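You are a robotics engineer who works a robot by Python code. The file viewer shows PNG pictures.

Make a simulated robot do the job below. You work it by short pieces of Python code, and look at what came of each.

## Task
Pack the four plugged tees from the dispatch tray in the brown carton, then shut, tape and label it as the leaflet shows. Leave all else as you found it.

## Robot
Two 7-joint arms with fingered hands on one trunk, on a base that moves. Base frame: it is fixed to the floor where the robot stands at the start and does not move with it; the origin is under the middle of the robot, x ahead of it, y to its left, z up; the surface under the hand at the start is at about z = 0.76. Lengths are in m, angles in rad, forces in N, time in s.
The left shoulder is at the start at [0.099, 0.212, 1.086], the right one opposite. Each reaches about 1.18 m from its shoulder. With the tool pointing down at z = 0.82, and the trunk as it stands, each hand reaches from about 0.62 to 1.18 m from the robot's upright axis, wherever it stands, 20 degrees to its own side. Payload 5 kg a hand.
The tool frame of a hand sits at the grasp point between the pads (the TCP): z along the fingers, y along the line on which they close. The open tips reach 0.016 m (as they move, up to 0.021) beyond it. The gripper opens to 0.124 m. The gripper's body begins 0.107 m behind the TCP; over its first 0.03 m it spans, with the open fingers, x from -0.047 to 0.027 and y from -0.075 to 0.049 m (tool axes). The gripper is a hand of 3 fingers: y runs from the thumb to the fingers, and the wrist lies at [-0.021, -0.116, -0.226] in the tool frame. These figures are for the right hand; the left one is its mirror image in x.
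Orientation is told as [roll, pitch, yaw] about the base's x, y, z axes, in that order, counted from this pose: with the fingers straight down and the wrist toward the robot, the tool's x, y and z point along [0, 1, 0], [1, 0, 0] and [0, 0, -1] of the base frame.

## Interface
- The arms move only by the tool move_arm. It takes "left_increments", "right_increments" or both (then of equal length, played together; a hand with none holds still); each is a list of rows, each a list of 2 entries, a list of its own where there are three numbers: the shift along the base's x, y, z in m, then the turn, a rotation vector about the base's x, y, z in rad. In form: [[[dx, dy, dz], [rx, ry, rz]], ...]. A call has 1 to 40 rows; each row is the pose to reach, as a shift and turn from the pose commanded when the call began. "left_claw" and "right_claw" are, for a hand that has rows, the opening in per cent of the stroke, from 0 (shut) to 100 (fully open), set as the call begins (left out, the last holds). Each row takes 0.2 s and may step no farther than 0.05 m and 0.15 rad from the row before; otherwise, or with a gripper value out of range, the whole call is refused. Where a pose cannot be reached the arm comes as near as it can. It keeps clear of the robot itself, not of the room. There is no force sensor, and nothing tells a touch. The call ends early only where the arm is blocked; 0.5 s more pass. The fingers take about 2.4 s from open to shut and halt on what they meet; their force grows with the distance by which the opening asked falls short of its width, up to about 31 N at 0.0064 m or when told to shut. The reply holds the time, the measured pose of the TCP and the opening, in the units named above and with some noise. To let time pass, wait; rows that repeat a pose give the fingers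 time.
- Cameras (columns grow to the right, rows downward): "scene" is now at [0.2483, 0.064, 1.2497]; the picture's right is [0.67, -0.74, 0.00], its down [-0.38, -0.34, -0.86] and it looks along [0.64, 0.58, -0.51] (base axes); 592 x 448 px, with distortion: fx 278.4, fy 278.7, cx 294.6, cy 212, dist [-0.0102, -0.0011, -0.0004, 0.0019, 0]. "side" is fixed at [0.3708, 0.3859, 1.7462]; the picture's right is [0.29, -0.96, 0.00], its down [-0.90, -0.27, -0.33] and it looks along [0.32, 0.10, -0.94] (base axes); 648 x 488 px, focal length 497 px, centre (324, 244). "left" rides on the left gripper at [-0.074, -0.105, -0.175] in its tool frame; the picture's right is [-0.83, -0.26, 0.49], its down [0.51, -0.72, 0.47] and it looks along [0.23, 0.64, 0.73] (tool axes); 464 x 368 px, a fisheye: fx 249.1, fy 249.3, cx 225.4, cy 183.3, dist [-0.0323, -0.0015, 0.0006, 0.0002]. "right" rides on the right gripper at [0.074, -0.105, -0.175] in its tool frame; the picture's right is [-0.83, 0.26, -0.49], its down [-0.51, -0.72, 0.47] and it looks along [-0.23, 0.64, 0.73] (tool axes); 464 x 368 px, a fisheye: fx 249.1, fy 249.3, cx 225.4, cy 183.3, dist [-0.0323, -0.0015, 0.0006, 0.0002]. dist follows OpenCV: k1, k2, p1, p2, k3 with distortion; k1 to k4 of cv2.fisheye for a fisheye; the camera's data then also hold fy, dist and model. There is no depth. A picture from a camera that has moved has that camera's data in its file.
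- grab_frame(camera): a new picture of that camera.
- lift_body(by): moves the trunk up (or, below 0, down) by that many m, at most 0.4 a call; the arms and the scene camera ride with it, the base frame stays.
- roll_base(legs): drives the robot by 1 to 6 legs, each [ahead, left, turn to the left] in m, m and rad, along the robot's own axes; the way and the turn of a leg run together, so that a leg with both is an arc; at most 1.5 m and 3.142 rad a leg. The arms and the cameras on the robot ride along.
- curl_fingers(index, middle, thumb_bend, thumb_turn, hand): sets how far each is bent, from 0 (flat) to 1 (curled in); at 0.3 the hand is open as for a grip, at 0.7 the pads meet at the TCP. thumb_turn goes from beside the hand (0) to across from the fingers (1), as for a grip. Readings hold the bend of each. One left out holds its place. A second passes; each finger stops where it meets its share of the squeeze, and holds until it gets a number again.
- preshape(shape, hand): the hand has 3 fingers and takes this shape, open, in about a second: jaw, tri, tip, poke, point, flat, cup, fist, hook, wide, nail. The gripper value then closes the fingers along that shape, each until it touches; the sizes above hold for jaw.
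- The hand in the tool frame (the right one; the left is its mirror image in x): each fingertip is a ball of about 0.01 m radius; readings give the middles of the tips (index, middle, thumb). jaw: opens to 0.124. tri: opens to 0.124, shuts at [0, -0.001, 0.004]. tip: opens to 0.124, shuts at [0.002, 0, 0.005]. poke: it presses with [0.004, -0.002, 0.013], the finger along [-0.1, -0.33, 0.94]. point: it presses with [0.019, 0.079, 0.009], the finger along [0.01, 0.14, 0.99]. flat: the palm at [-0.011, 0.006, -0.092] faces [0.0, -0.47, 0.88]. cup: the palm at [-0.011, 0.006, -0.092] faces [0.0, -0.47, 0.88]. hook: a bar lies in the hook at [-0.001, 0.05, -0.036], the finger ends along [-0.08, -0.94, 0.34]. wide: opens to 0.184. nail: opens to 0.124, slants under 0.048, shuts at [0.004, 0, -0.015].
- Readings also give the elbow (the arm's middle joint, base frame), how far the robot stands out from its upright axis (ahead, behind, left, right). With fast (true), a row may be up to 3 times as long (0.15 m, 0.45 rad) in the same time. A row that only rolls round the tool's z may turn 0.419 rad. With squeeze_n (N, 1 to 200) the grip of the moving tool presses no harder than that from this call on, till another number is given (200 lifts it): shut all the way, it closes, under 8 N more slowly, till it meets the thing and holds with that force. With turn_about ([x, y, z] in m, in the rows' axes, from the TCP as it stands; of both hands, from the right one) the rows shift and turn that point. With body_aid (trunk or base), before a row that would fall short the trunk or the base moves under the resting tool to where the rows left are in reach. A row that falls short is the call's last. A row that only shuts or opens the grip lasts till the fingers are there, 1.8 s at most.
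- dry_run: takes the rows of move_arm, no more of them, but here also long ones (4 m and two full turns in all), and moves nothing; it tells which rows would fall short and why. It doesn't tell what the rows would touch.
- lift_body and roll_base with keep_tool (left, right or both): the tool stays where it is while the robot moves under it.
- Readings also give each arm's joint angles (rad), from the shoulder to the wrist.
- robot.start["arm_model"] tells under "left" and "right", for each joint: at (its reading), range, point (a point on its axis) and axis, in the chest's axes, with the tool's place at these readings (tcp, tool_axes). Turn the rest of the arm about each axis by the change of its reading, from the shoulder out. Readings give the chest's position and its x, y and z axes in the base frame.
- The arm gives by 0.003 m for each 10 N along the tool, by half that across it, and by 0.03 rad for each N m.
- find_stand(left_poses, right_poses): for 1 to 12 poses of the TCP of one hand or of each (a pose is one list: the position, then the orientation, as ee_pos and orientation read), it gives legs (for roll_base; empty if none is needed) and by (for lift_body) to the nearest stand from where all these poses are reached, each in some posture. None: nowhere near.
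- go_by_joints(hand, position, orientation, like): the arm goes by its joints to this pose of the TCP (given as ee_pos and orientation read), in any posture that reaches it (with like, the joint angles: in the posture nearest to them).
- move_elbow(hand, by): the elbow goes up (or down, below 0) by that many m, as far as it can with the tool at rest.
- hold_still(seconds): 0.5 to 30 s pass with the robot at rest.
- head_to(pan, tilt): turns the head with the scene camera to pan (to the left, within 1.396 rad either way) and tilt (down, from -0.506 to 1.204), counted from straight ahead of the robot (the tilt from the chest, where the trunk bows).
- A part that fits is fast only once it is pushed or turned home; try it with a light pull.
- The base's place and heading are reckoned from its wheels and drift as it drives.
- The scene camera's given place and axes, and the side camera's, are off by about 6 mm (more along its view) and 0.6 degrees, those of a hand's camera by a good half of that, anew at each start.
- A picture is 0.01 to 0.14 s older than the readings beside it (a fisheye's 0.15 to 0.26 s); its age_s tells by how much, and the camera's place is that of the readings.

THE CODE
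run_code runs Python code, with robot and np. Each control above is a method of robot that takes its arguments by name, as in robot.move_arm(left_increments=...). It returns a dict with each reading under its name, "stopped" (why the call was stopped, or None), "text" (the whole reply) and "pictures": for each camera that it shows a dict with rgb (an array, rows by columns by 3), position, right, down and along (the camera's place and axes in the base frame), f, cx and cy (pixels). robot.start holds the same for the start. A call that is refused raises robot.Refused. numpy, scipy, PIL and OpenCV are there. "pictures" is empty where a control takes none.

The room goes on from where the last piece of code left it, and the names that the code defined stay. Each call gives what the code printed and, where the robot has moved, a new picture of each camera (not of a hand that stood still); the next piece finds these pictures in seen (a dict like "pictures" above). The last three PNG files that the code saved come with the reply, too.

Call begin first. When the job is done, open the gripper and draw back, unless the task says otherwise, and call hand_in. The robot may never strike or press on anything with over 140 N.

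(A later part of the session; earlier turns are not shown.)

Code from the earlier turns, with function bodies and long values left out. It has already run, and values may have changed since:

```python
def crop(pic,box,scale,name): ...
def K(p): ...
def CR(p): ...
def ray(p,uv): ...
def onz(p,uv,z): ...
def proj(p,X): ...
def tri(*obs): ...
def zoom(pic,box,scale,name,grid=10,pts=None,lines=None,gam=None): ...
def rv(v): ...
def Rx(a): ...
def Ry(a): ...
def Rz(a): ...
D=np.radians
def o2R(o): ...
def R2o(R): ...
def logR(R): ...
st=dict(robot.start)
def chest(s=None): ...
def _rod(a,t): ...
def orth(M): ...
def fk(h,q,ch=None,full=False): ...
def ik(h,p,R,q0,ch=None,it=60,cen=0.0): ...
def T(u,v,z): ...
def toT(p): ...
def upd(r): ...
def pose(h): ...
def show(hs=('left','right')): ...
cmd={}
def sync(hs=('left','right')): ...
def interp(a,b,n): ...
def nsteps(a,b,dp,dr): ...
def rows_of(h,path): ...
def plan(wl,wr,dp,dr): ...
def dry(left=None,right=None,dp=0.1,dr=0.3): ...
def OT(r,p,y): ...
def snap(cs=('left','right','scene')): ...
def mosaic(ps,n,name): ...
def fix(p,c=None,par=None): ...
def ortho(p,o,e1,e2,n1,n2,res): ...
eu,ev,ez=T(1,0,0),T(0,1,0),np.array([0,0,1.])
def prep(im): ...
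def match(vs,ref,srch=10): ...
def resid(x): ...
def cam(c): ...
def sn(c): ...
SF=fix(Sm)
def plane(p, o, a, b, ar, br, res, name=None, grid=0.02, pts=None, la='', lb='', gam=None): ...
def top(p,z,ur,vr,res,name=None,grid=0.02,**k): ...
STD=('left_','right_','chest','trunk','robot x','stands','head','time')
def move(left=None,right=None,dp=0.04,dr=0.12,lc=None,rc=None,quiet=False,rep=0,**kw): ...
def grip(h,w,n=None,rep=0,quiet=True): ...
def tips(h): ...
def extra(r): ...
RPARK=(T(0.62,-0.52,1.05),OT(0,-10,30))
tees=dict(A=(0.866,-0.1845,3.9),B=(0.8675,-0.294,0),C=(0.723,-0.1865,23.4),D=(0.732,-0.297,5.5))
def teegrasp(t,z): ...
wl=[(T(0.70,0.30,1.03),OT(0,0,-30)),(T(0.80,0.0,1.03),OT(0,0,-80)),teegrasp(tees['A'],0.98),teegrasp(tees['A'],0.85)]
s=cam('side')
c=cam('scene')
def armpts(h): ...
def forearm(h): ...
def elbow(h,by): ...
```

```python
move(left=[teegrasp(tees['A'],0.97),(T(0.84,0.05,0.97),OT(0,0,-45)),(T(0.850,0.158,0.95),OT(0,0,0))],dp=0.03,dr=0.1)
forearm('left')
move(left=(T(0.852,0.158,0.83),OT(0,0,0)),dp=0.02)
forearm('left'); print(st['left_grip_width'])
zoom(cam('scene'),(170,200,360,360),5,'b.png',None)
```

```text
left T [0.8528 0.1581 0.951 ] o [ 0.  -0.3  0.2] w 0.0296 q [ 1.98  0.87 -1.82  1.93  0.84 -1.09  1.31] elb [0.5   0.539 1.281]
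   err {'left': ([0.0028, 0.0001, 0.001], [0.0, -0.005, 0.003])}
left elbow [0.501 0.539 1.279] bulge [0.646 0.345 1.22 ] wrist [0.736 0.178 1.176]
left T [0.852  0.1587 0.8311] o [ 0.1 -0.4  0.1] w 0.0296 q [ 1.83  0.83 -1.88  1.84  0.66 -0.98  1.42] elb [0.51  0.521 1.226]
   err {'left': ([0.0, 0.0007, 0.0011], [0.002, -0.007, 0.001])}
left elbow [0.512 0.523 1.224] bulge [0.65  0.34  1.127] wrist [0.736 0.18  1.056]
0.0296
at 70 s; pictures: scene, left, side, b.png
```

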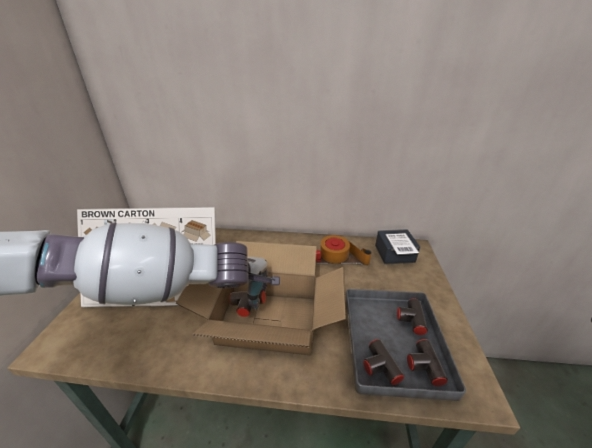

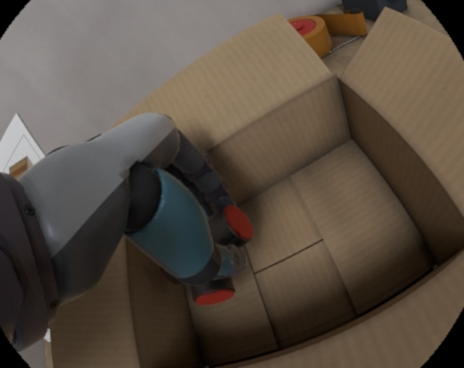

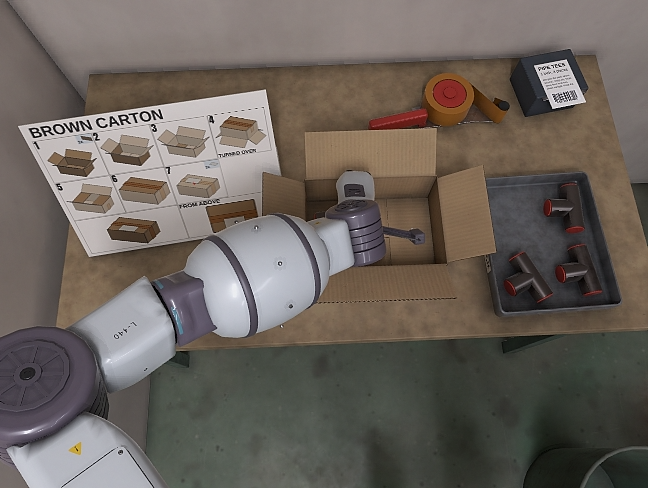

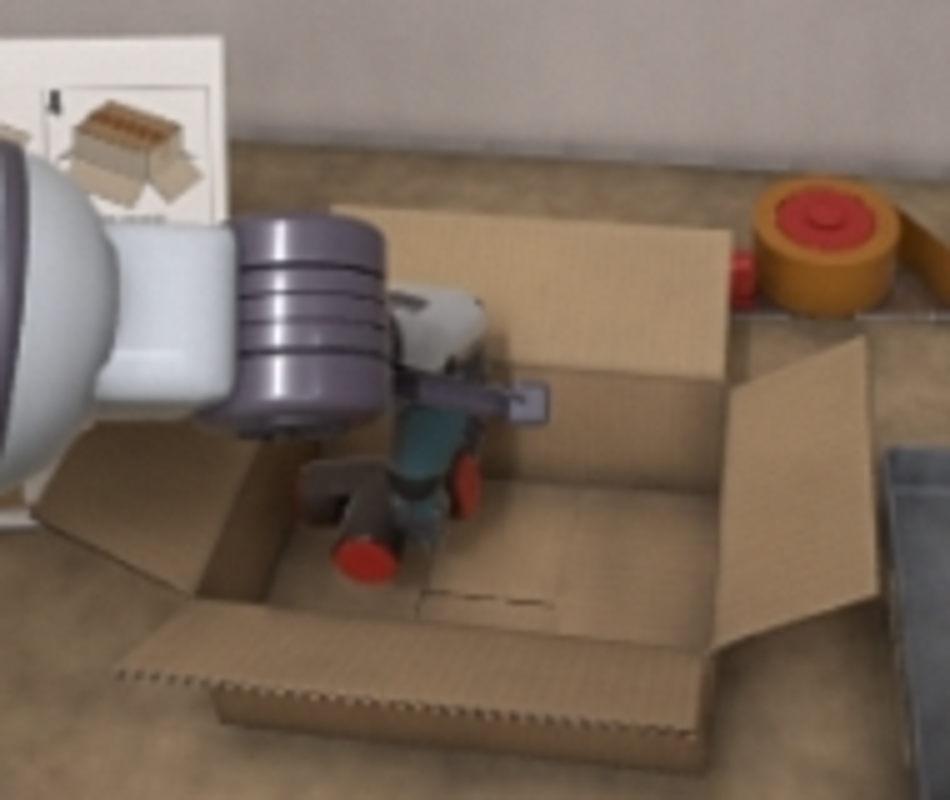

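```python
move(left=[(T(0.846,0.158,0.825),OT(0,-3,0)),(T(0.848,0.158,0.788),OT(0,-5,0))],dp=0.01,rep=1)
grip('left',0.044,rep=2)
move(left=[(T(0.843,0.158,0.85),OT(0,-5,0)),(T(0.82,0.158,0.97),OT(0,-5,0)),(T(0.80,0.30,1.0),OT(0,-5,0))],dp=0.02)
s=cam('side'); l=cam('left')
mosaic([top(SF,0.912,(0.64,1.02),(0.36,-0.1),0.0007),top(s,0.912,(0.64,1.02),(0.36,-0.1),0.0007)],2,'a.png')
```

```text
left T [0.8471 0.1576 0.7938] o [ 0.6 -4.9 -0. ] w 0.0308 q [ 1.74  0.82 -1.88  1.84  0.46 -0.98  1.52] elb [0.507 0.522 1.195]
   err {'left': ([-0.0009, -0.0004, 0.0058], [0.01, 0.001, 0.0])}
left width 0.0444 bend [0.56, 0.56, 0.56, 1.0] tips [[-0.0074, 0.0323, 0.0053], [0.015, 0.0322, 0.0052], [0.0003, -0.0338, 0.0038]]
left T [0.7988 0.2993 0.9999] o [ 0.3 -5.  -0. ] w 0.0444 q [ 2.05  1.23 -1.83  2.1   0.84 -1.    1.14] elb [0.362 0.636 1.293]
   err {'left': ([-0.0012, -0.0007, -0.0001], [0.006, -0.001, -0.0])}
at 77 s; pictures: scene, left, side, a.png
```

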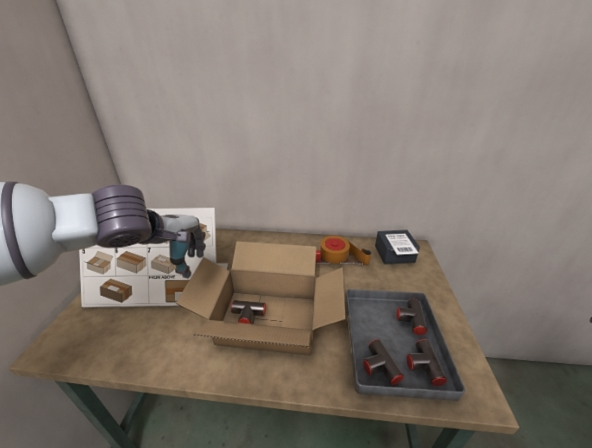

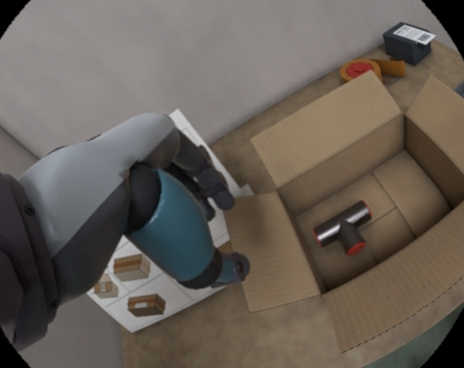

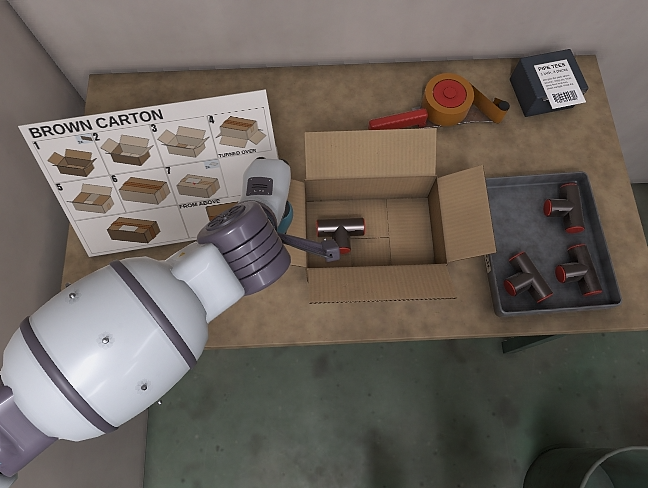

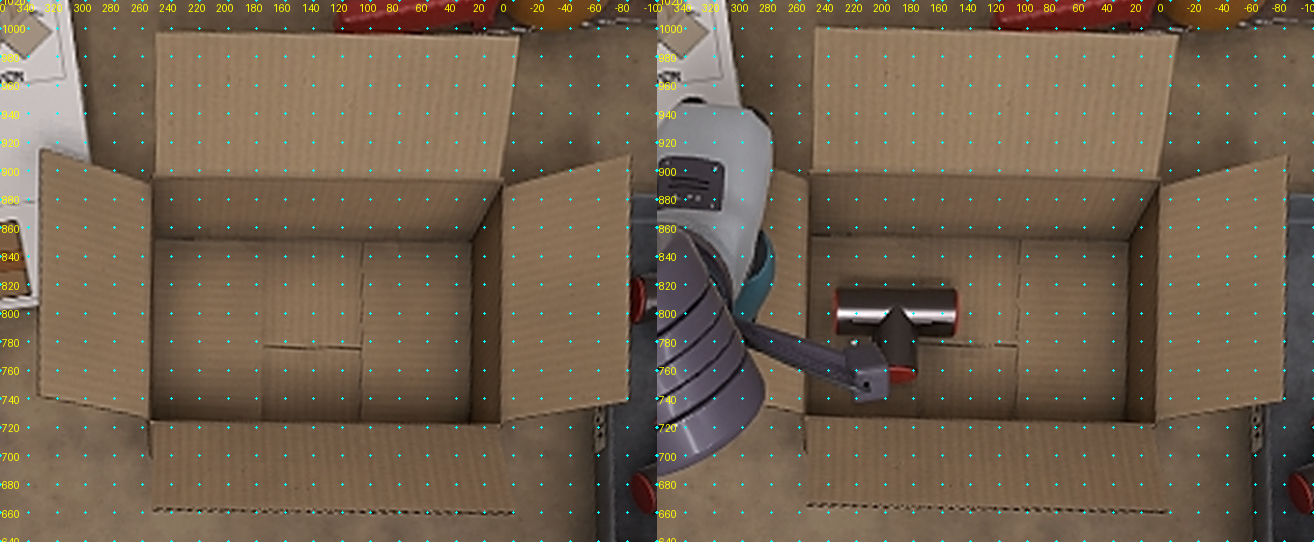

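```python
def pick(k,op=0.050):
    t=tees[k]
    ok=move(left=[(T(0.80,0.05,1.0),OT(0,0,-50)),teegrasp(t,0.98)],lc=op/0.124*100,quiet=True)
    forearm('left')
    if st['left_elbow'][2]<1.2: elbow('left',1.25-st['left_elbow'][2])
    ok=ok and move(left=teegrasp(t,0.83),dp=0.03,quiet=True)
    forearm('left')
    ok=ok and move(left=teegrasp(t,0.783),dp=0.012,rep=1)
    if not ok: return False
    grip('left',0,rep=2)
    move(left=teegrasp(t,0.86),dp=0.015)
    return True
pick('C')
zoom(cam('scene'),(320,240,480,400),4,'b.png',None)
```

```text
left elbow [0.62  0.339 1.307] bulge [0.663 0.101 1.251] wrist [ 0.67  -0.089  1.207]
left elbow [0.617 0.328 1.207] bulge [0.658 0.098 1.12 ] wrist [ 0.664 -0.087  1.057]
left T [ 0.6925 -0.1993  0.7846] o [ -0.1   0.  -66.1] w 0.0494 q [ 1.76  0.34 -1.92  1.77  0.9  -0.63  0.61] elb [0.612 0.322 1.176]
   err {'left': ([-0.0002, 0.0003, 0.0016], [-0.0, 0.001, 0.009])}
left width 0.0302 bend [0.61, 0.6, 0.59, 1.0] tips [[-0.0079, 0.0242, 0.0049], [0.0161, 0.025, 0.0032], [-0.0003, -0.0272, 0.0034]]
left T [ 0.6922 -0.2011  0.8609] o [  0.    0.2 -66.1] w 0.0295 q [ 1.87  0.36 -1.88  1.86  1.   -0.7   0.61] elb [0.619 0.332 1.228]
   err {'left': ([-0.0005, -0.0015, 0.0009], [0.003, 0.001, 0.009])}
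at 87 s; pictures: scene, left, side, b.png
```

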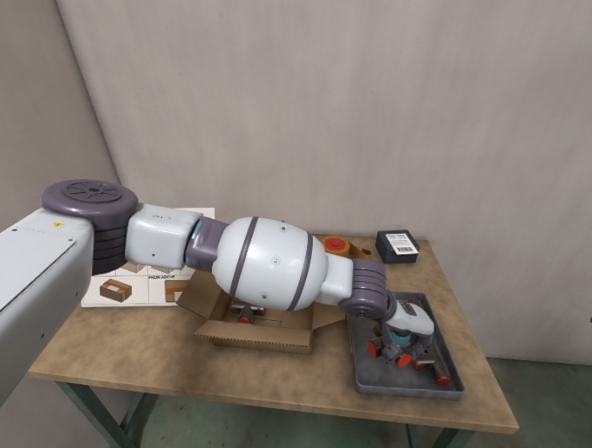

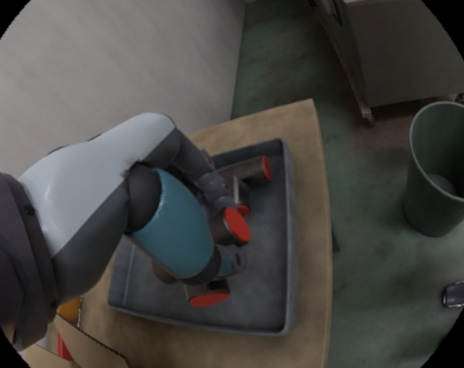

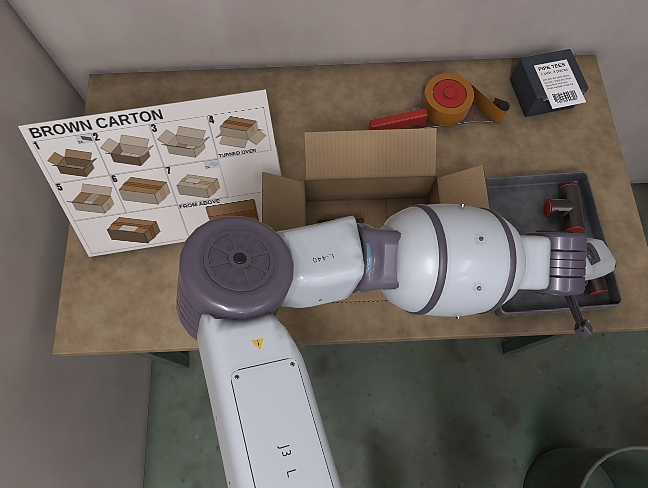

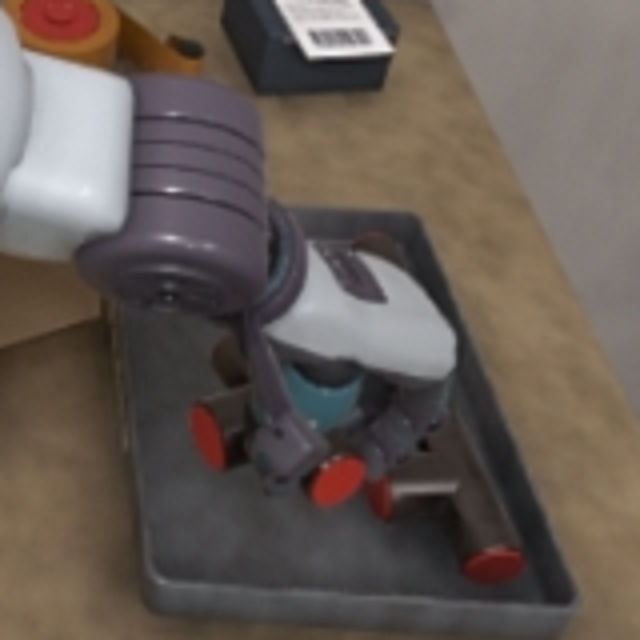

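```python
move(left=[teegrasp(tees['C'],0.97),(T(0.80,-0.03,0.97),OT(0,0,-30)),(T(0.838,0.040,0.95),OT(0,-3,0))],dp=0.03,dr=0.1,quiet=True)
move(left=(T(0.842,0.040,0.83),OT(0,-3,0)),dp=0.02)
forearm('left')
move(left=(T(0.850,0.040,0.792),OT(0,-6,0)),dp=0.01,rep=1)
grip('left',0.044,rep=2)
move(left=[(T(0.843,0.040,0.85),OT(0,-5,0)),(T(0.83,0.06,0.97),OT(0,-5,0)),(T(0.80,0.34,1.0),OT(0,-5,0))],dp=0.025)
s=cam('side')
mosaic([top(s,0.785,(0.64,0.96),(0.30,-0.04),0.0005),top(s,0.782,(0.64,0.96),(-0.1,-0.38),0.0005)],2,'a.png')
```

```text
left T [0.8428 0.0415 0.831 ] o [ 0.2 -3.1  0.1] w 0.0293 q [ 1.79  0.63 -1.86  1.84  0.56 -1.14  1.58] elb [0.56  0.448 1.204]
   err {'left': ([0.0008, 0.0015, 0.001], [0.003, -0.002, 0.003])}
left elbow [0.564 0.449 1.202] bulge [0.662 0.238 1.113] wrist [0.714 0.061 1.05 ]
left T [0.8492 0.0385 0.798 ] o [ 0.8 -5.8  0.1] w 0.0296 q [ 1.74  0.61 -1.88  1.8   0.46 -1.12  1.63] elb [0.568 0.437 1.181]
   err {'left': ([-0.0008, -0.0015, 0.006], [0.014, 0.003, 0.003])}
left width 0.0446 bend [0.56, 0.55, 0.56, 1.0] tips [[-0.0088, 0.0319, 0.0052], [0.0154, 0.0332, 0.0047], [-0.0001, -0.0334, 0.0044]]
left T [0.7987 0.3377 1.0011] o [-0.2 -5.   0.4] w 0.0442 q [ 2.06  1.29 -1.83  2.08  0.87 -0.95  1.06] elb [0.334 0.644 1.29 ]
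   err {'left': ([-0.0013, -0.0023, 0.0011], [-0.003, -0.001, 0.006])}
at 101 s; pictures: scene, left, side, a.png
```

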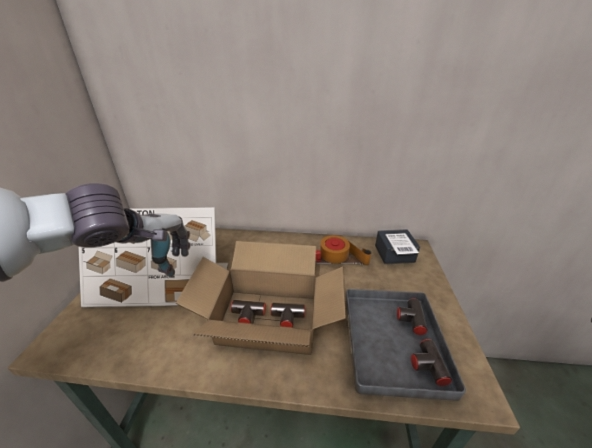

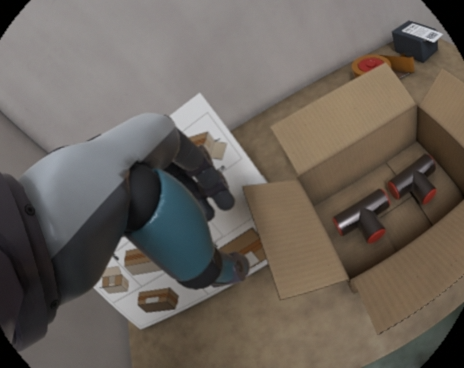

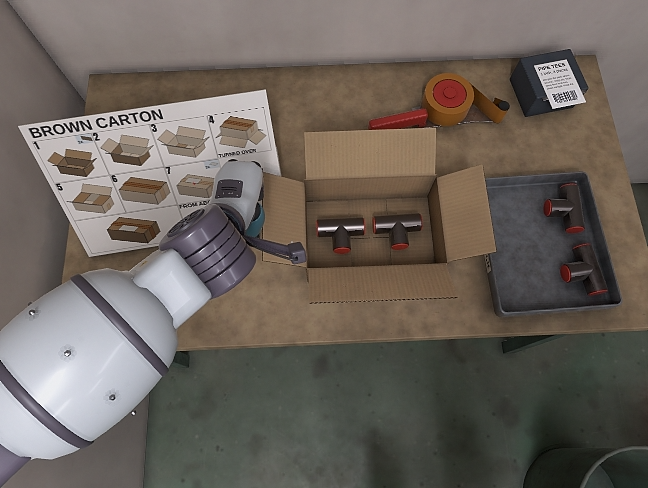

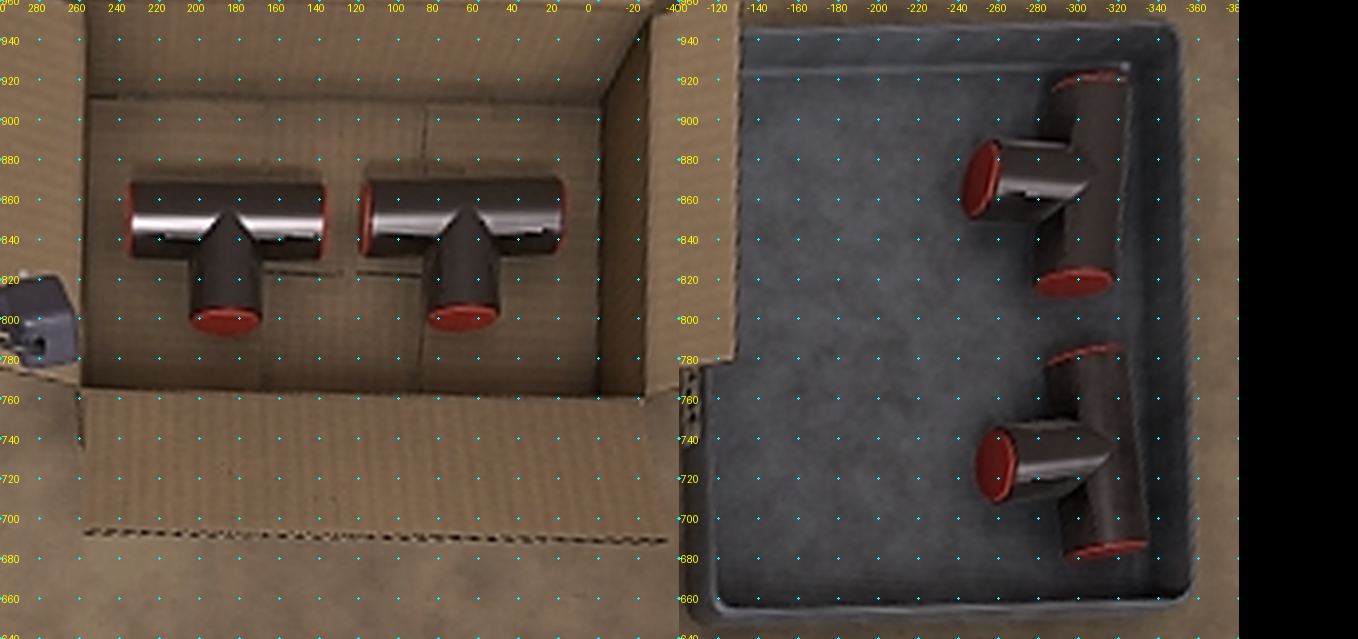

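```python
move(left=(T(0.815,0.18,0.95),OT(0,0,-90)),quiet=True)
r=upd(robot.preshape(shape='tip',hand='left')); print(st['left_fingertips'],st['left_bend'])
grip('left',0.046,rep=2)
forearm('left')
c=cam('scene'); p,R=pose('left')
plane(c,p,R[:,1],R[:,2],(-0.14,0.12),(-0.20,0.06),0.0004,'a.png',pts=[(t[1],t[2]) for t in st['left_fingertips']])
```

```text
[[-0.0009, 0.0693, 0.0038], [0.0128, -0.0049, -0.0516], [-0.0005, -0.0709, 0.0014]] [0.31, 0.91, 0.34, 0.97]
left width 0.0452 bend [0.54, 0.93, 0.55, 1.0] tips [[-0.0008, 0.033, 0.0055], [0.0122, -0.005, -0.0563], [-0.0001, -0.0336, 0.0036]]
left elbow [0.487 0.551 1.264] bulge [0.693 0.42  1.214] wrist [0.837 0.294 1.175]
at 108 s; pictures: scene, left, side, a.png
```

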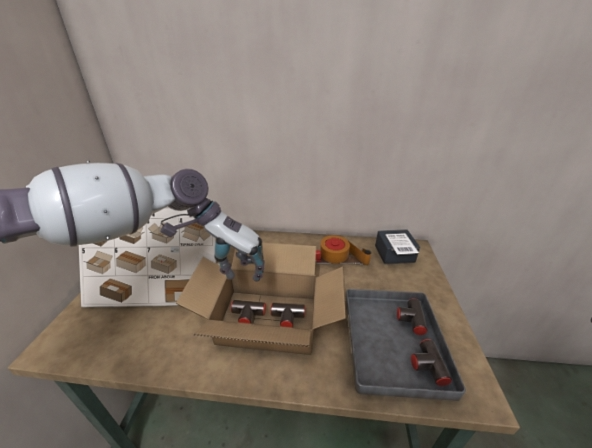

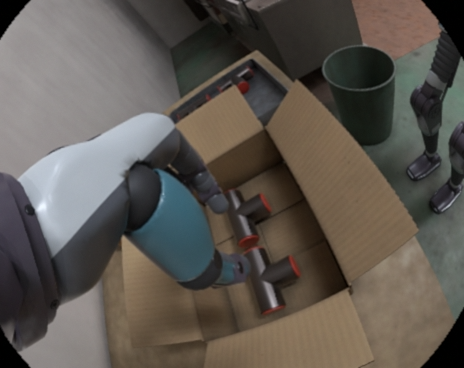

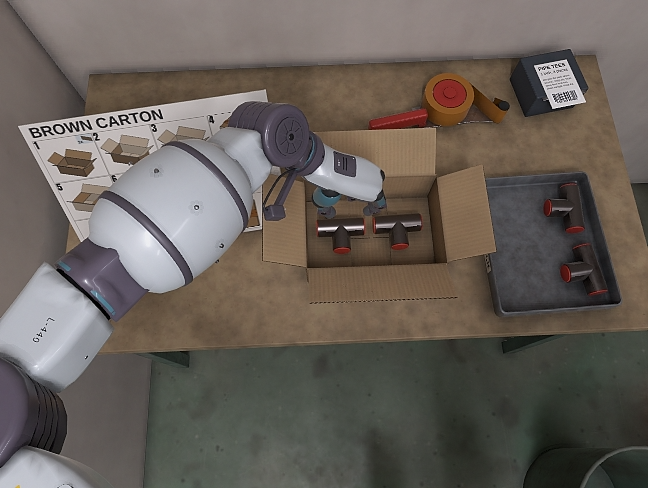

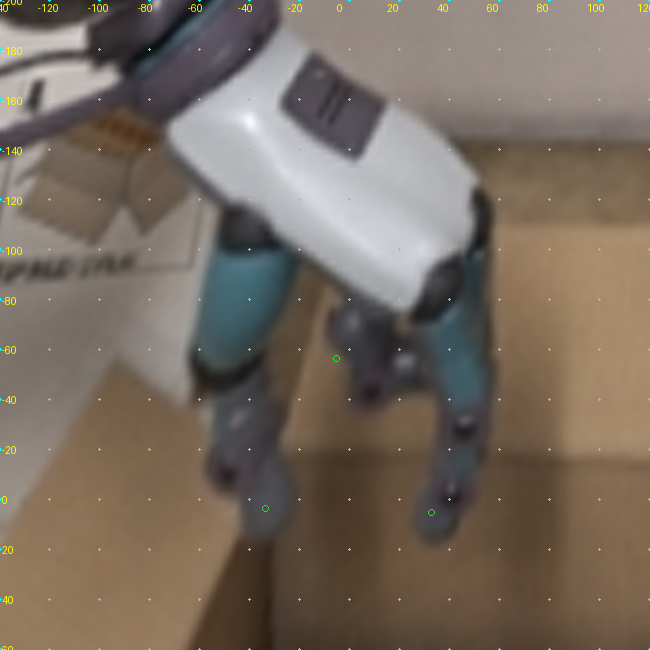

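```python
def LEAN(du,dv): return rv(D(du)*ev-D(dv)*eu)
for v0,v1,u0,ln in [(0.186,0.188,0.816,-3),(0.066,0.064,0.817,2)]:
    Rg=LEAN(0,ln)@OT(0,0,-90)
    move(left=[(T(u0,v0,0.90),Rg),(T(u0,v0,0.84),Rg)],dp=0.03,quiet=True)
    move(left=(T(u0,v0,0.789),Rg),dp=0.012,rep=1)
    grip('left',0,rep=1)
    move(left=[(T(u0+0.005,v0,0.791),Rg),(T(0.862,v1,0.791),Rg)],dp=0.008,rep=1)
    grip('left',0.046,rep=1)
    move(left=(T(0.855,v1,0.90),Rg),dp=0.025,quiet=True)
move(left=(T(0.80,0.30,1.0),OT(0,0,-30)),quiet=True)
s=cam('side')
top(s,0.785,(0.64,0.96),(0.30,-0.04),0.0005,'a.png')
```

```text
left T [0.8154 0.1859 0.7892] o [  0.    2.9 -89.9] w 0.0454 q [ 1.74  0.83 -1.78  1.48  2.04 -0.86 -1.2 ] elb [0.501 0.524 1.198]
   err {'left': ([-0.0006, -0.0001, 0.0002], [-0.002, -0.0, 0.002])}
left width 0.0291 bend [0.6, 1.0, 0.58, 1.0] tips [[-0.0018, 0.0235, 0.0052], [0.0123, -0.0043, -0.0694], [0.0005, -0.0281, 0.0031]]
left T [0.8614 0.1876 0.7915] o [ -0.1   2.8 -89.9] w 0.0292 q [ 1.72  0.75 -1.74  1.31  2.09 -0.93 -1.27] elb [0.524 0.495 1.189]
   err {'left': ([-0.0006, -0.0004, 0.0005], [-0.003, 0.002, 0.002])}
left width 0.0465 bend [0.54, 0.93, 0.55, 1.0] tips [[-0.0017, 0.033, 0.0045], [0.0125, -0.0048, -0.0576], [-0.0005, -0.0336, 0.0031]]
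left T [0.8166 0.0646 0.7891] o [ -0.1  -2.1 -89.8] w 0.0466 q [ 1.71  0.7  -1.77  1.48  2.04 -0.76 -1.09] elb [0.541 0.473 1.177]
   err {'left': ([-0.0004, -0.0014, 0.0001], [-0.002, 0.001, 0.004])}
left width 0.027 bend [0.63, 0.98, 0.57, 1.0] tips [[-0.0016, 0.02, 0.0058], [0.0123, -0.0039, -0.0656], [0.0012, -0.0321, 0.0039]]
left T [0.8611 0.0642 0.7911] o [  0.1  -2.1 -89.6] w 0.0266 q [ 1.7   0.63 -1.72  1.33  2.09 -0.83 -1.17] elb [0.558 0.443 1.17 ]
   err {'left': ([-0.0009, 0.0002, 0.0001], [-0.001, -0.002, 0.006])}
left width 0.0473 bend [0.54, 0.93, 0.54, 1.0] tips [[0.0006, 0.0329, 0.0044], [0.0126, -0.0052, -0.0574], [-0.0003, -0.0345, 0.0034]]
at 131 s; pictures: scene, left, side, a.png
```

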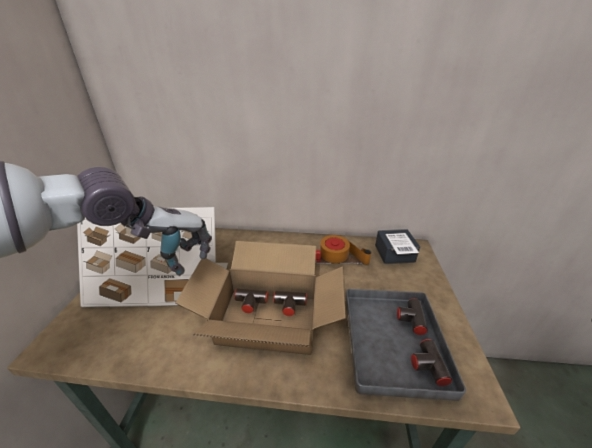

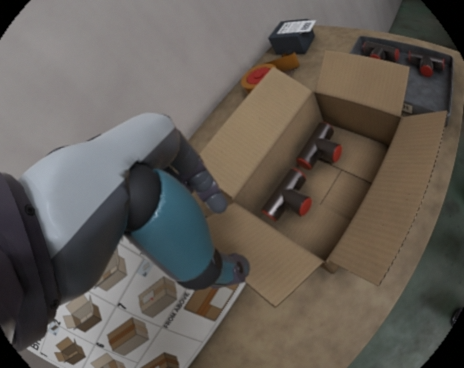

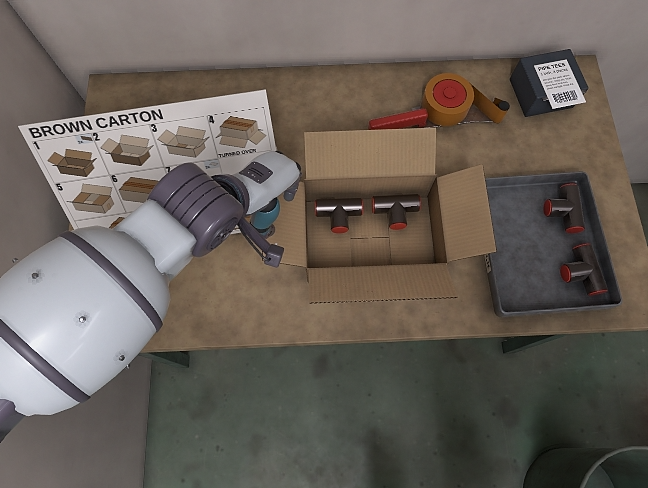

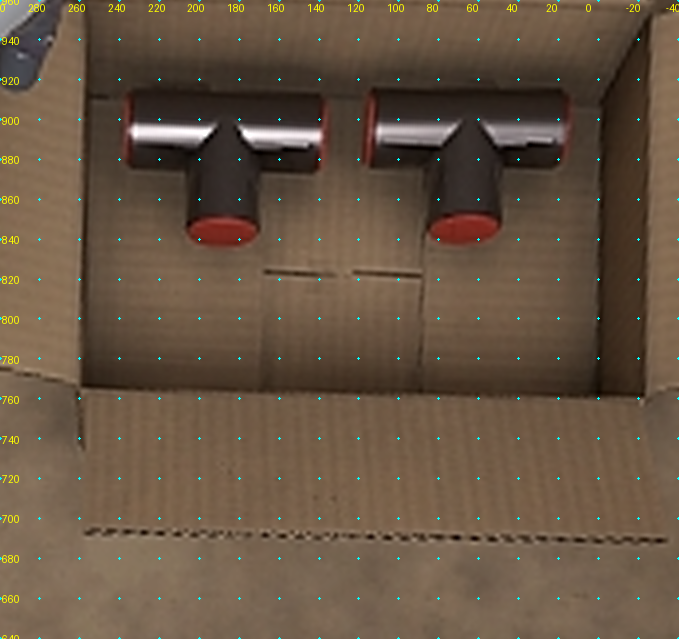

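```python
for (u,v,a),(u1,v1) in [((0.8715,-0.267,-4.5),(0.855,-0.20)),((0.7297,-0.2737,6.3),(0.735,-0.20))]:
    ok=move(left=[(T(u-0.03,max(v,toT(cmd['left'][0])[1]-0.3),1.0),OT(0,0,-10)),(T(u,v,0.97),OT(0,0,a))],quiet=True)
    forearm('left')
    ok=ok and move(left=(T(u,v,0.83),OT(0,0,a)),dp=0.03,quiet=True)
    forearm('left')
    ok=ok and move(left=(T(u,v,0.784),OT(0,0,a)),dp=0.012,rep=1)
    if not ok: break
    grip('left',0,rep=1)
    move(left=[(T(u,v+0.005,0.786),OT(0,0,a)),(T(u1,v1,0.786),OT(0,0,0))],dp=0.008,dr=0.02,rep=1)
    grip('left',0.046,rep=1)
    move(left=(T(u1,v1,0.97),OT(0,0,0)),dp=0.025,quiet=True)
move(left=(T(0.75,0.20,1.0),OT(0,0,-30)),quiet=True)
r=upd(robot.preshape(shape='jaw',hand='left'))
s=cam('side')
top(s,0.782,(0.64,0.96),(-0.1,-0.38),0.0005,'a.png')
```

```text
left elbow [0.641 0.175 1.296] bulge [ 0.72  -0.055  1.24 ] wrist [ 0.755 -0.241  1.194]
left elbow [0.635 0.156 1.218] bulge [ 0.72  -0.061  1.128] wrist [ 0.758 -0.238  1.057]
left T [ 0.8723 -0.267   0.7847] o [ 0.2 -0.1 -4.3] w 0.0472 q [ 1.8  -0.03 -1.96  1.26  0.8  -1.06  1.59] elb [0.628 0.147 1.187]
   err {'left': ([0.0008, 0.0, 0.0007], [0.003, -0.002, 0.004])}
left width 0.0285 bend [0.62, 0.98, 0.57, 1.0] tips [[-0.0016, 0.0204, 0.005], [0.0131, -0.0041, -0.0664], [-0.0006, -0.0307, 0.0027]]
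left T [ 0.853  -0.2001  0.7864] o [ 0.  -0.1  0.1] w 0.0281 q [ 1.82  0.1  -1.97  1.44  0.74 -1.13  1.72] elb [0.635 0.21  1.197]
   err {'left': ([-0.002, -0.0001, 0.0004], [0.0, -0.002, 0.001])}
left width 0.0476 bend [0.54, 0.93, 0.54, 1.0] tips [[0.0001, 0.0329, 0.0048], [0.0133, -0.0035, -0.0567], [0.0005, -0.0334, 0.0032]]
left elbow [0.641 0.161 1.307] bulge [ 0.639 -0.08   1.246] wrist [ 0.61  -0.267  1.198]
left elbow [0.634 0.148 1.207] bulge [ 0.637 -0.085  1.12 ] wrist [ 0.611 -0.268  1.056]
left T [ 0.7277 -0.2745  0.7849] o [ 0.2 -0.1  6.7] w 0.0477 q [ 1.72 -0.02 -1.91  1.57  0.68 -1.45  1.94] elb [0.621 0.152 1.158]
   err {'left': ([-0.002, -0.0008, 0.0009], [0.003, -0.001, 0.006])}
left width 0.0315 bend [0.6, 0.98, 0.59, 1.0] tips [[-0.0034, 0.0236, 0.0052], [0.0124, -0.0037, -0.0666], [0.0009, -0.0279, 0.0035]]
left T [ 0.7345 -0.2022  0.7866] o [ 0.2 -0.1  0.1] w 0.0305 q [ 1.77  0.15 -1.94  1.73  0.63 -1.36  1.87] elb [0.625 0.23  1.174]
   err {'left': ([-0.0005, -0.0022, 0.0006], [0.004, -0.002, 0.002])}
left width 0.0482 bend [0.54, 0.93, 0.54, 1.0] tips [[-0.0007, 0.0333, 0.0044], [0.0125, -0.0043, -0.0576], [-0.0009, -0.0341, 0.0024]]
at 164 s; pictures: scene, left, side, a.png
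```

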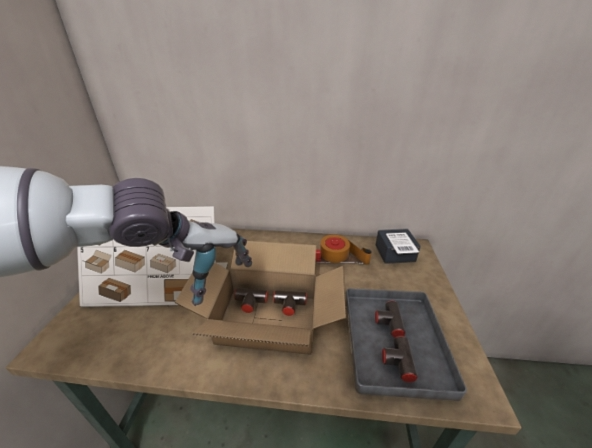

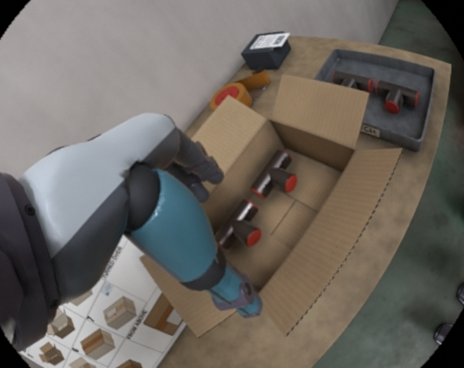

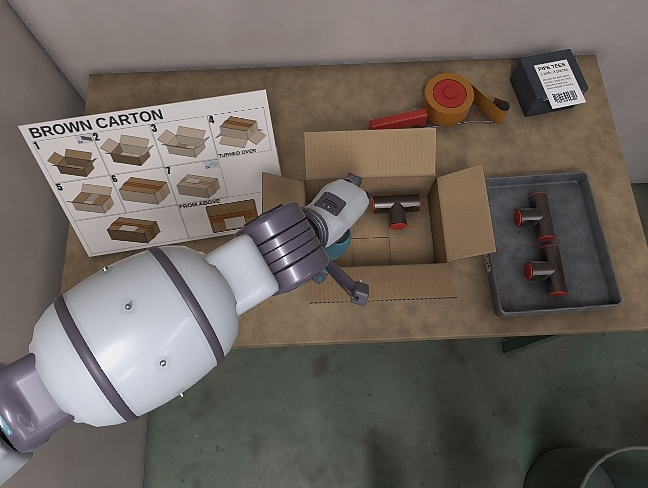

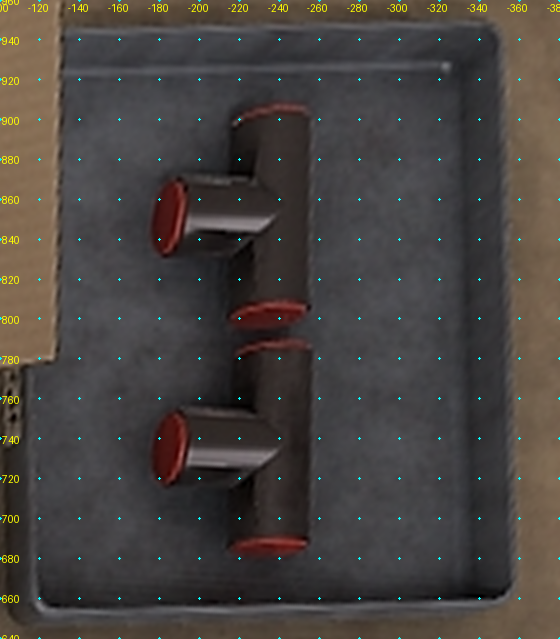

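```python
tees['B']=(0.853,-0.2355,0); tees['D']=(0.736,-0.2355,0)
if pick('D') and st['left_grip_width']>0.025:
    Rp=LEAN(5,3)@OT(0,0,0)
    move(left=[teegrasp(tees['D'],0.97),(T(0.80,-0.03,0.97),OT(0,0,-30)),(T(0.822,0.040,0.95),Rp)],dp=0.03,dr=0.1,quiet=True)
    move(left=(T(0.816,0.036,0.83),Rp),dp=0.02)
    forearm('left')
zoom(cam('scene'),(190,200,380,360),4,'b.png',None)
```

```text
left elbow [0.632 0.302 1.297] bulge [0.7   0.068 1.247] wrist [ 0.725 -0.121  1.207]
left elbow [0.632 0.287 1.209] bulge [0.699 0.064 1.122] wrist [ 0.725 -0.118  1.057]
left T [ 0.7022 -0.2371  0.783 ] o [ -0.1  -0.3 -89.8] w 0.0495 q [ 1.79  0.25 -1.92  1.58  1.54 -0.55 -0.27] elb [0.627 0.278 1.178]
   err {'left': ([-0.0008, -0.0016, 0.0], [-0.005, 0.001, 0.004])}
left width 0.0303 bend [0.62, 0.62, 0.58, 1.0] tips [[-0.0082, 0.0222, 0.005], [0.0166, 0.0235, 0.0037], [0.0001, -0.0297, 0.0029]]
left T [ 0.7018 -0.2363  0.8621] o [  0.2   0.  -89.8] w 0.0271 q [ 1.89  0.28 -1.87  1.67  1.58 -0.62 -0.21] elb [0.633 0.293 1.227]
   err {'left': ([-0.0012, -0.0008, 0.0021], [0.0, -0.003, 0.003])}
left T [0.8137 0.0341 0.8312] o [-2.9  4.7  0.1] w 0.0258 q [ 1.89  0.64 -1.93  1.87  0.76 -1.07  1.57] elb [0.571 0.45  1.229]
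   err {'left': ([-0.0023, -0.0019, 0.0012], [0.002, -0.005, 0.004])}
left elbow [0.57  0.451 1.23 ] bulge [0.666 0.242 1.134] wrist [0.717 0.067 1.064]
at 181 s; pictures: scene, left, side, b.png
```

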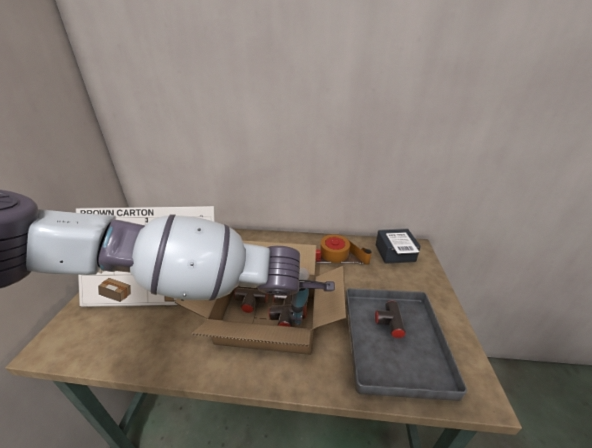

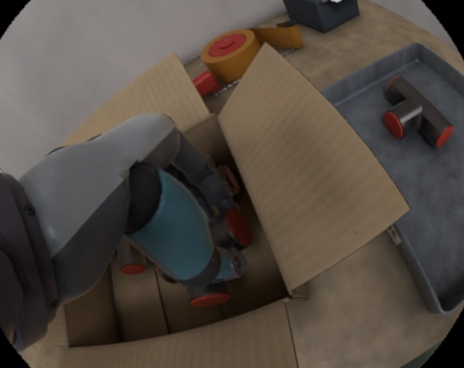

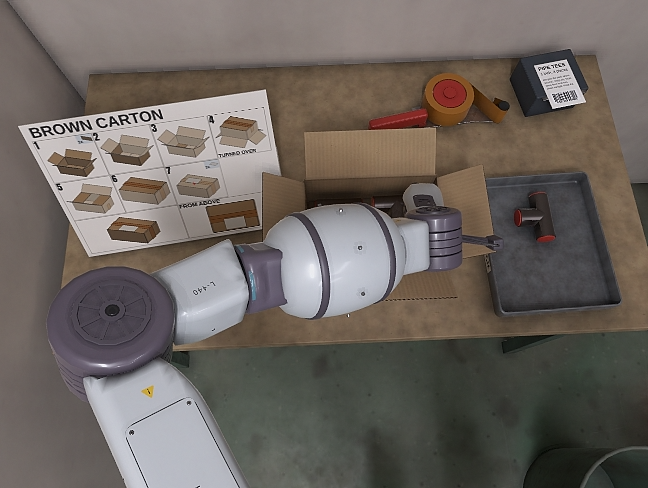

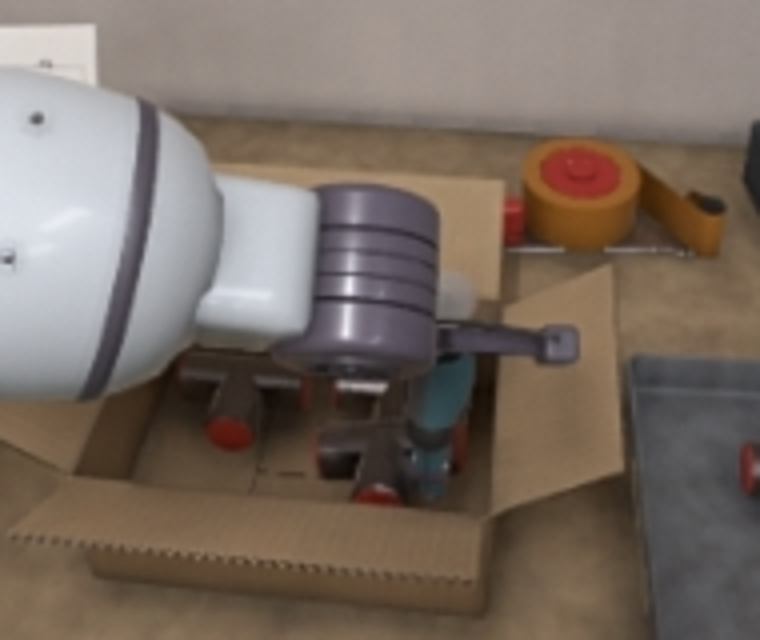

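```python
move(left=(T(0.811,0.035,0.797),Rp),dp=0.008,rep=1)
grip('left',0.042,rep=2)
move(left=[(T(0.816,0.037,0.85),Rp),(T(0.825,0.06,0.97),Rp),(T(0.80,0.34,1.0),OT(0,-5,0))],dp=0.025)
s=cam('side')
top(s,0.785,(0.64,0.96),(0.30,-0.04),0.0005,'a.png')
```

```text
left T [0.8103 0.0343 0.7994] o [-2.9  4.6 -0. ] w 0.0255 q [ 1.84  0.62 -1.94  1.84  0.7  -1.05  1.6 ] elb [0.568 0.446 1.21 ]
   err {'left': ([-0.0007, -0.0007, 0.0024], [0.001, -0.006, 0.002])}
left width 0.0445 bend [0.57, 0.55, 0.56, 1.0] tips [[-0.0091, 0.0311, 0.005], [0.0157, 0.032, 0.0048], [0.0002, -0.0327, 0.0029]]
left T [0.7993 0.339  1.0009] o [ 0.1 -5.2  0.1] w 0.0441 q [ 2.18  1.29 -1.94  2.09  0.89 -0.94  1.07] elb [0.333 0.645 1.296]
   err {'left': ([-0.0007, -0.001, 0.0009], [0.001, -0.003, 0.002])}
at 189 s; pictures: scene, left, side, a.png
```

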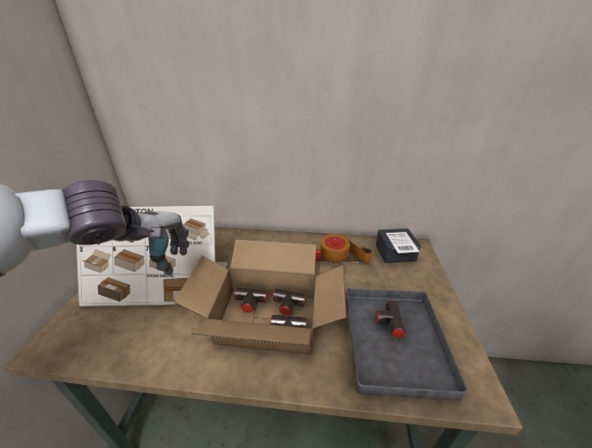

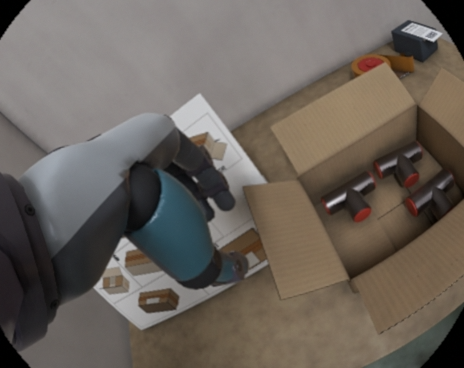

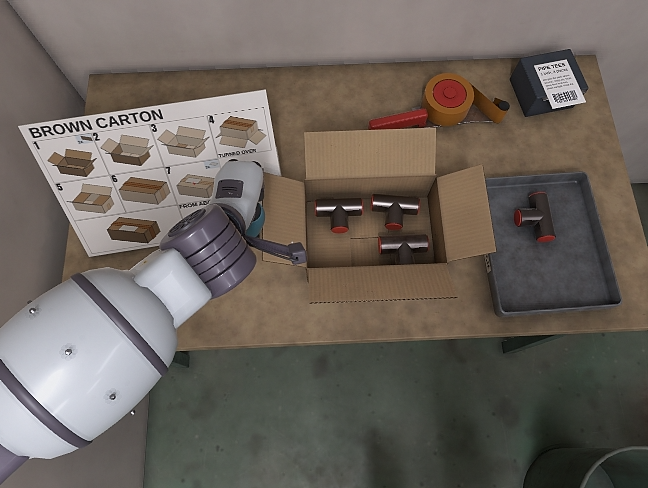

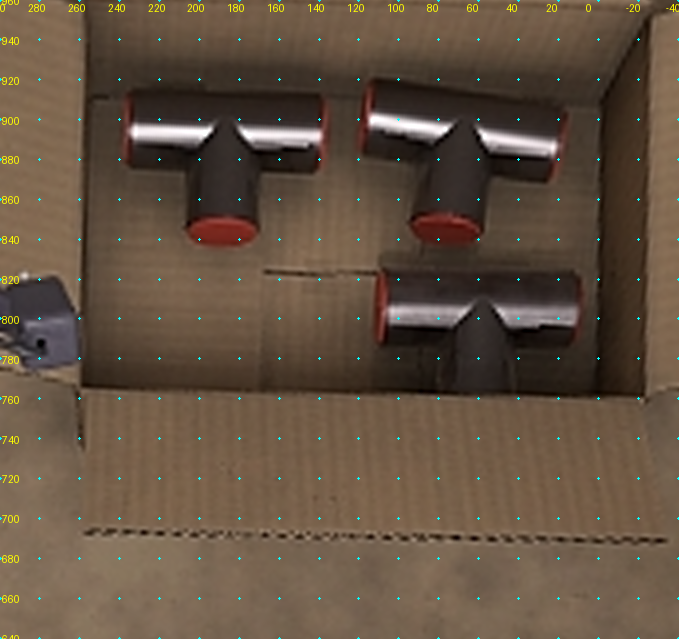

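```python
if pick('B') and st['left_grip_width']>0.025:
    Rp=LEAN(5,0)@OT(0,0,0)
    move(left=[teegrasp(tees['B'],0.97),(T(0.82,0.03,0.97),OT(0,0,-40)),(T(0.822,0.145,0.95),Rp)],dp=0.03,dr=0.1,quiet=True)
    move(left=(T(0.817,0.143,0.83),Rp),dp=0.02)
    move(left=(T(0.812,0.142,0.795),Rp),dp=0.008,rep=1)
    grip('left',0.042,rep=2)
    move(left=[(T(0.817,0.142,0.85),Rp),(T(0.825,0.15,0.97),Rp),(T(0.72,0.42,1.02),OT(0,-5,0))],dp=0.025)
s=cam('side')
top(s,0.785,(0.64,0.96),(0.30,-0.04),0.0005,'a.png')
```

```text
left elbow [0.64  0.27  1.265] bulge [0.766 0.058 1.233] wrist [ 0.84  -0.121  1.207]
left elbow [0.632 0.253 1.18 ] bulge [0.761 0.052 1.108] wrist [ 0.838 -0.119  1.055]
left T [ 0.8204 -0.2331  0.7862] o [  0.1   0.1 -89.7] w 0.0501 q [ 1.73  0.18 -1.77  1.24  1.82 -0.71 -0.69] elb [0.625 0.243 1.15 ]
   err {'left': ([0.0004, 0.0024, 0.0032], [0.002, -0.002, 0.005])}
left width 0.0305 bend [0.61, 0.6, 0.59, 1.0] tips [[-0.0086, 0.0246, 0.0052], [0.0145, 0.0245, 0.0055], [-0.0001, -0.0275, 0.0033]]
left T [ 0.819  -0.238   0.8617] o [  0.    0.  -89.6] w 0.0295 q [ 1.82  0.2  -1.75  1.32  1.83 -0.76 -0.6 ] elb [0.633 0.258 1.197]
   err {'left': ([-0.001, -0.0025, 0.0017], [0.0, 0.0, 0.006])}
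left T [0.8159 0.1417 0.8291] o [0.2 5.1 0.3] w 0.0289 q [ 1.95  0.79 -2.    1.89  0.78 -1.    1.46] elb [0.525 0.513 1.252]
   err {'left': ([-0.0011, -0.0013, -0.0009], [0.003, 0.002, 0.004])}
left T [0.8118 0.1408 0.7977] o [0.3 5.  0.1] w 0.0297 q [ 1.91  0.78 -2.02  1.87  0.72 -0.98  1.49] elb [0.528 0.508 1.237]
   err {'left': ([-0.0002, -0.0012, 0.0027], [0.006, -0.0, 0.002])}
left width 0.0418 bend [0.57, 0.57, 0.56, 1.0] tips [[-0.008, 0.0296, 0.0049], [0.0163, 0.0297, 0.0048], [0.0008, -0.0314, 0.0038]]
left T [0.7206 0.4192 1.0219] o [ 0.3 -5.3  0.4] w 0.042 q [ 2.26  1.56 -1.96  2.19  0.97 -0.94  0.86] elb [0.213 0.676 1.275]
   err {'left': ([0.0006, -0.0008, 0.0019], [0.005, -0.006, 0.008])}
at 215 s; pictures: scene, left, side, a.png
```

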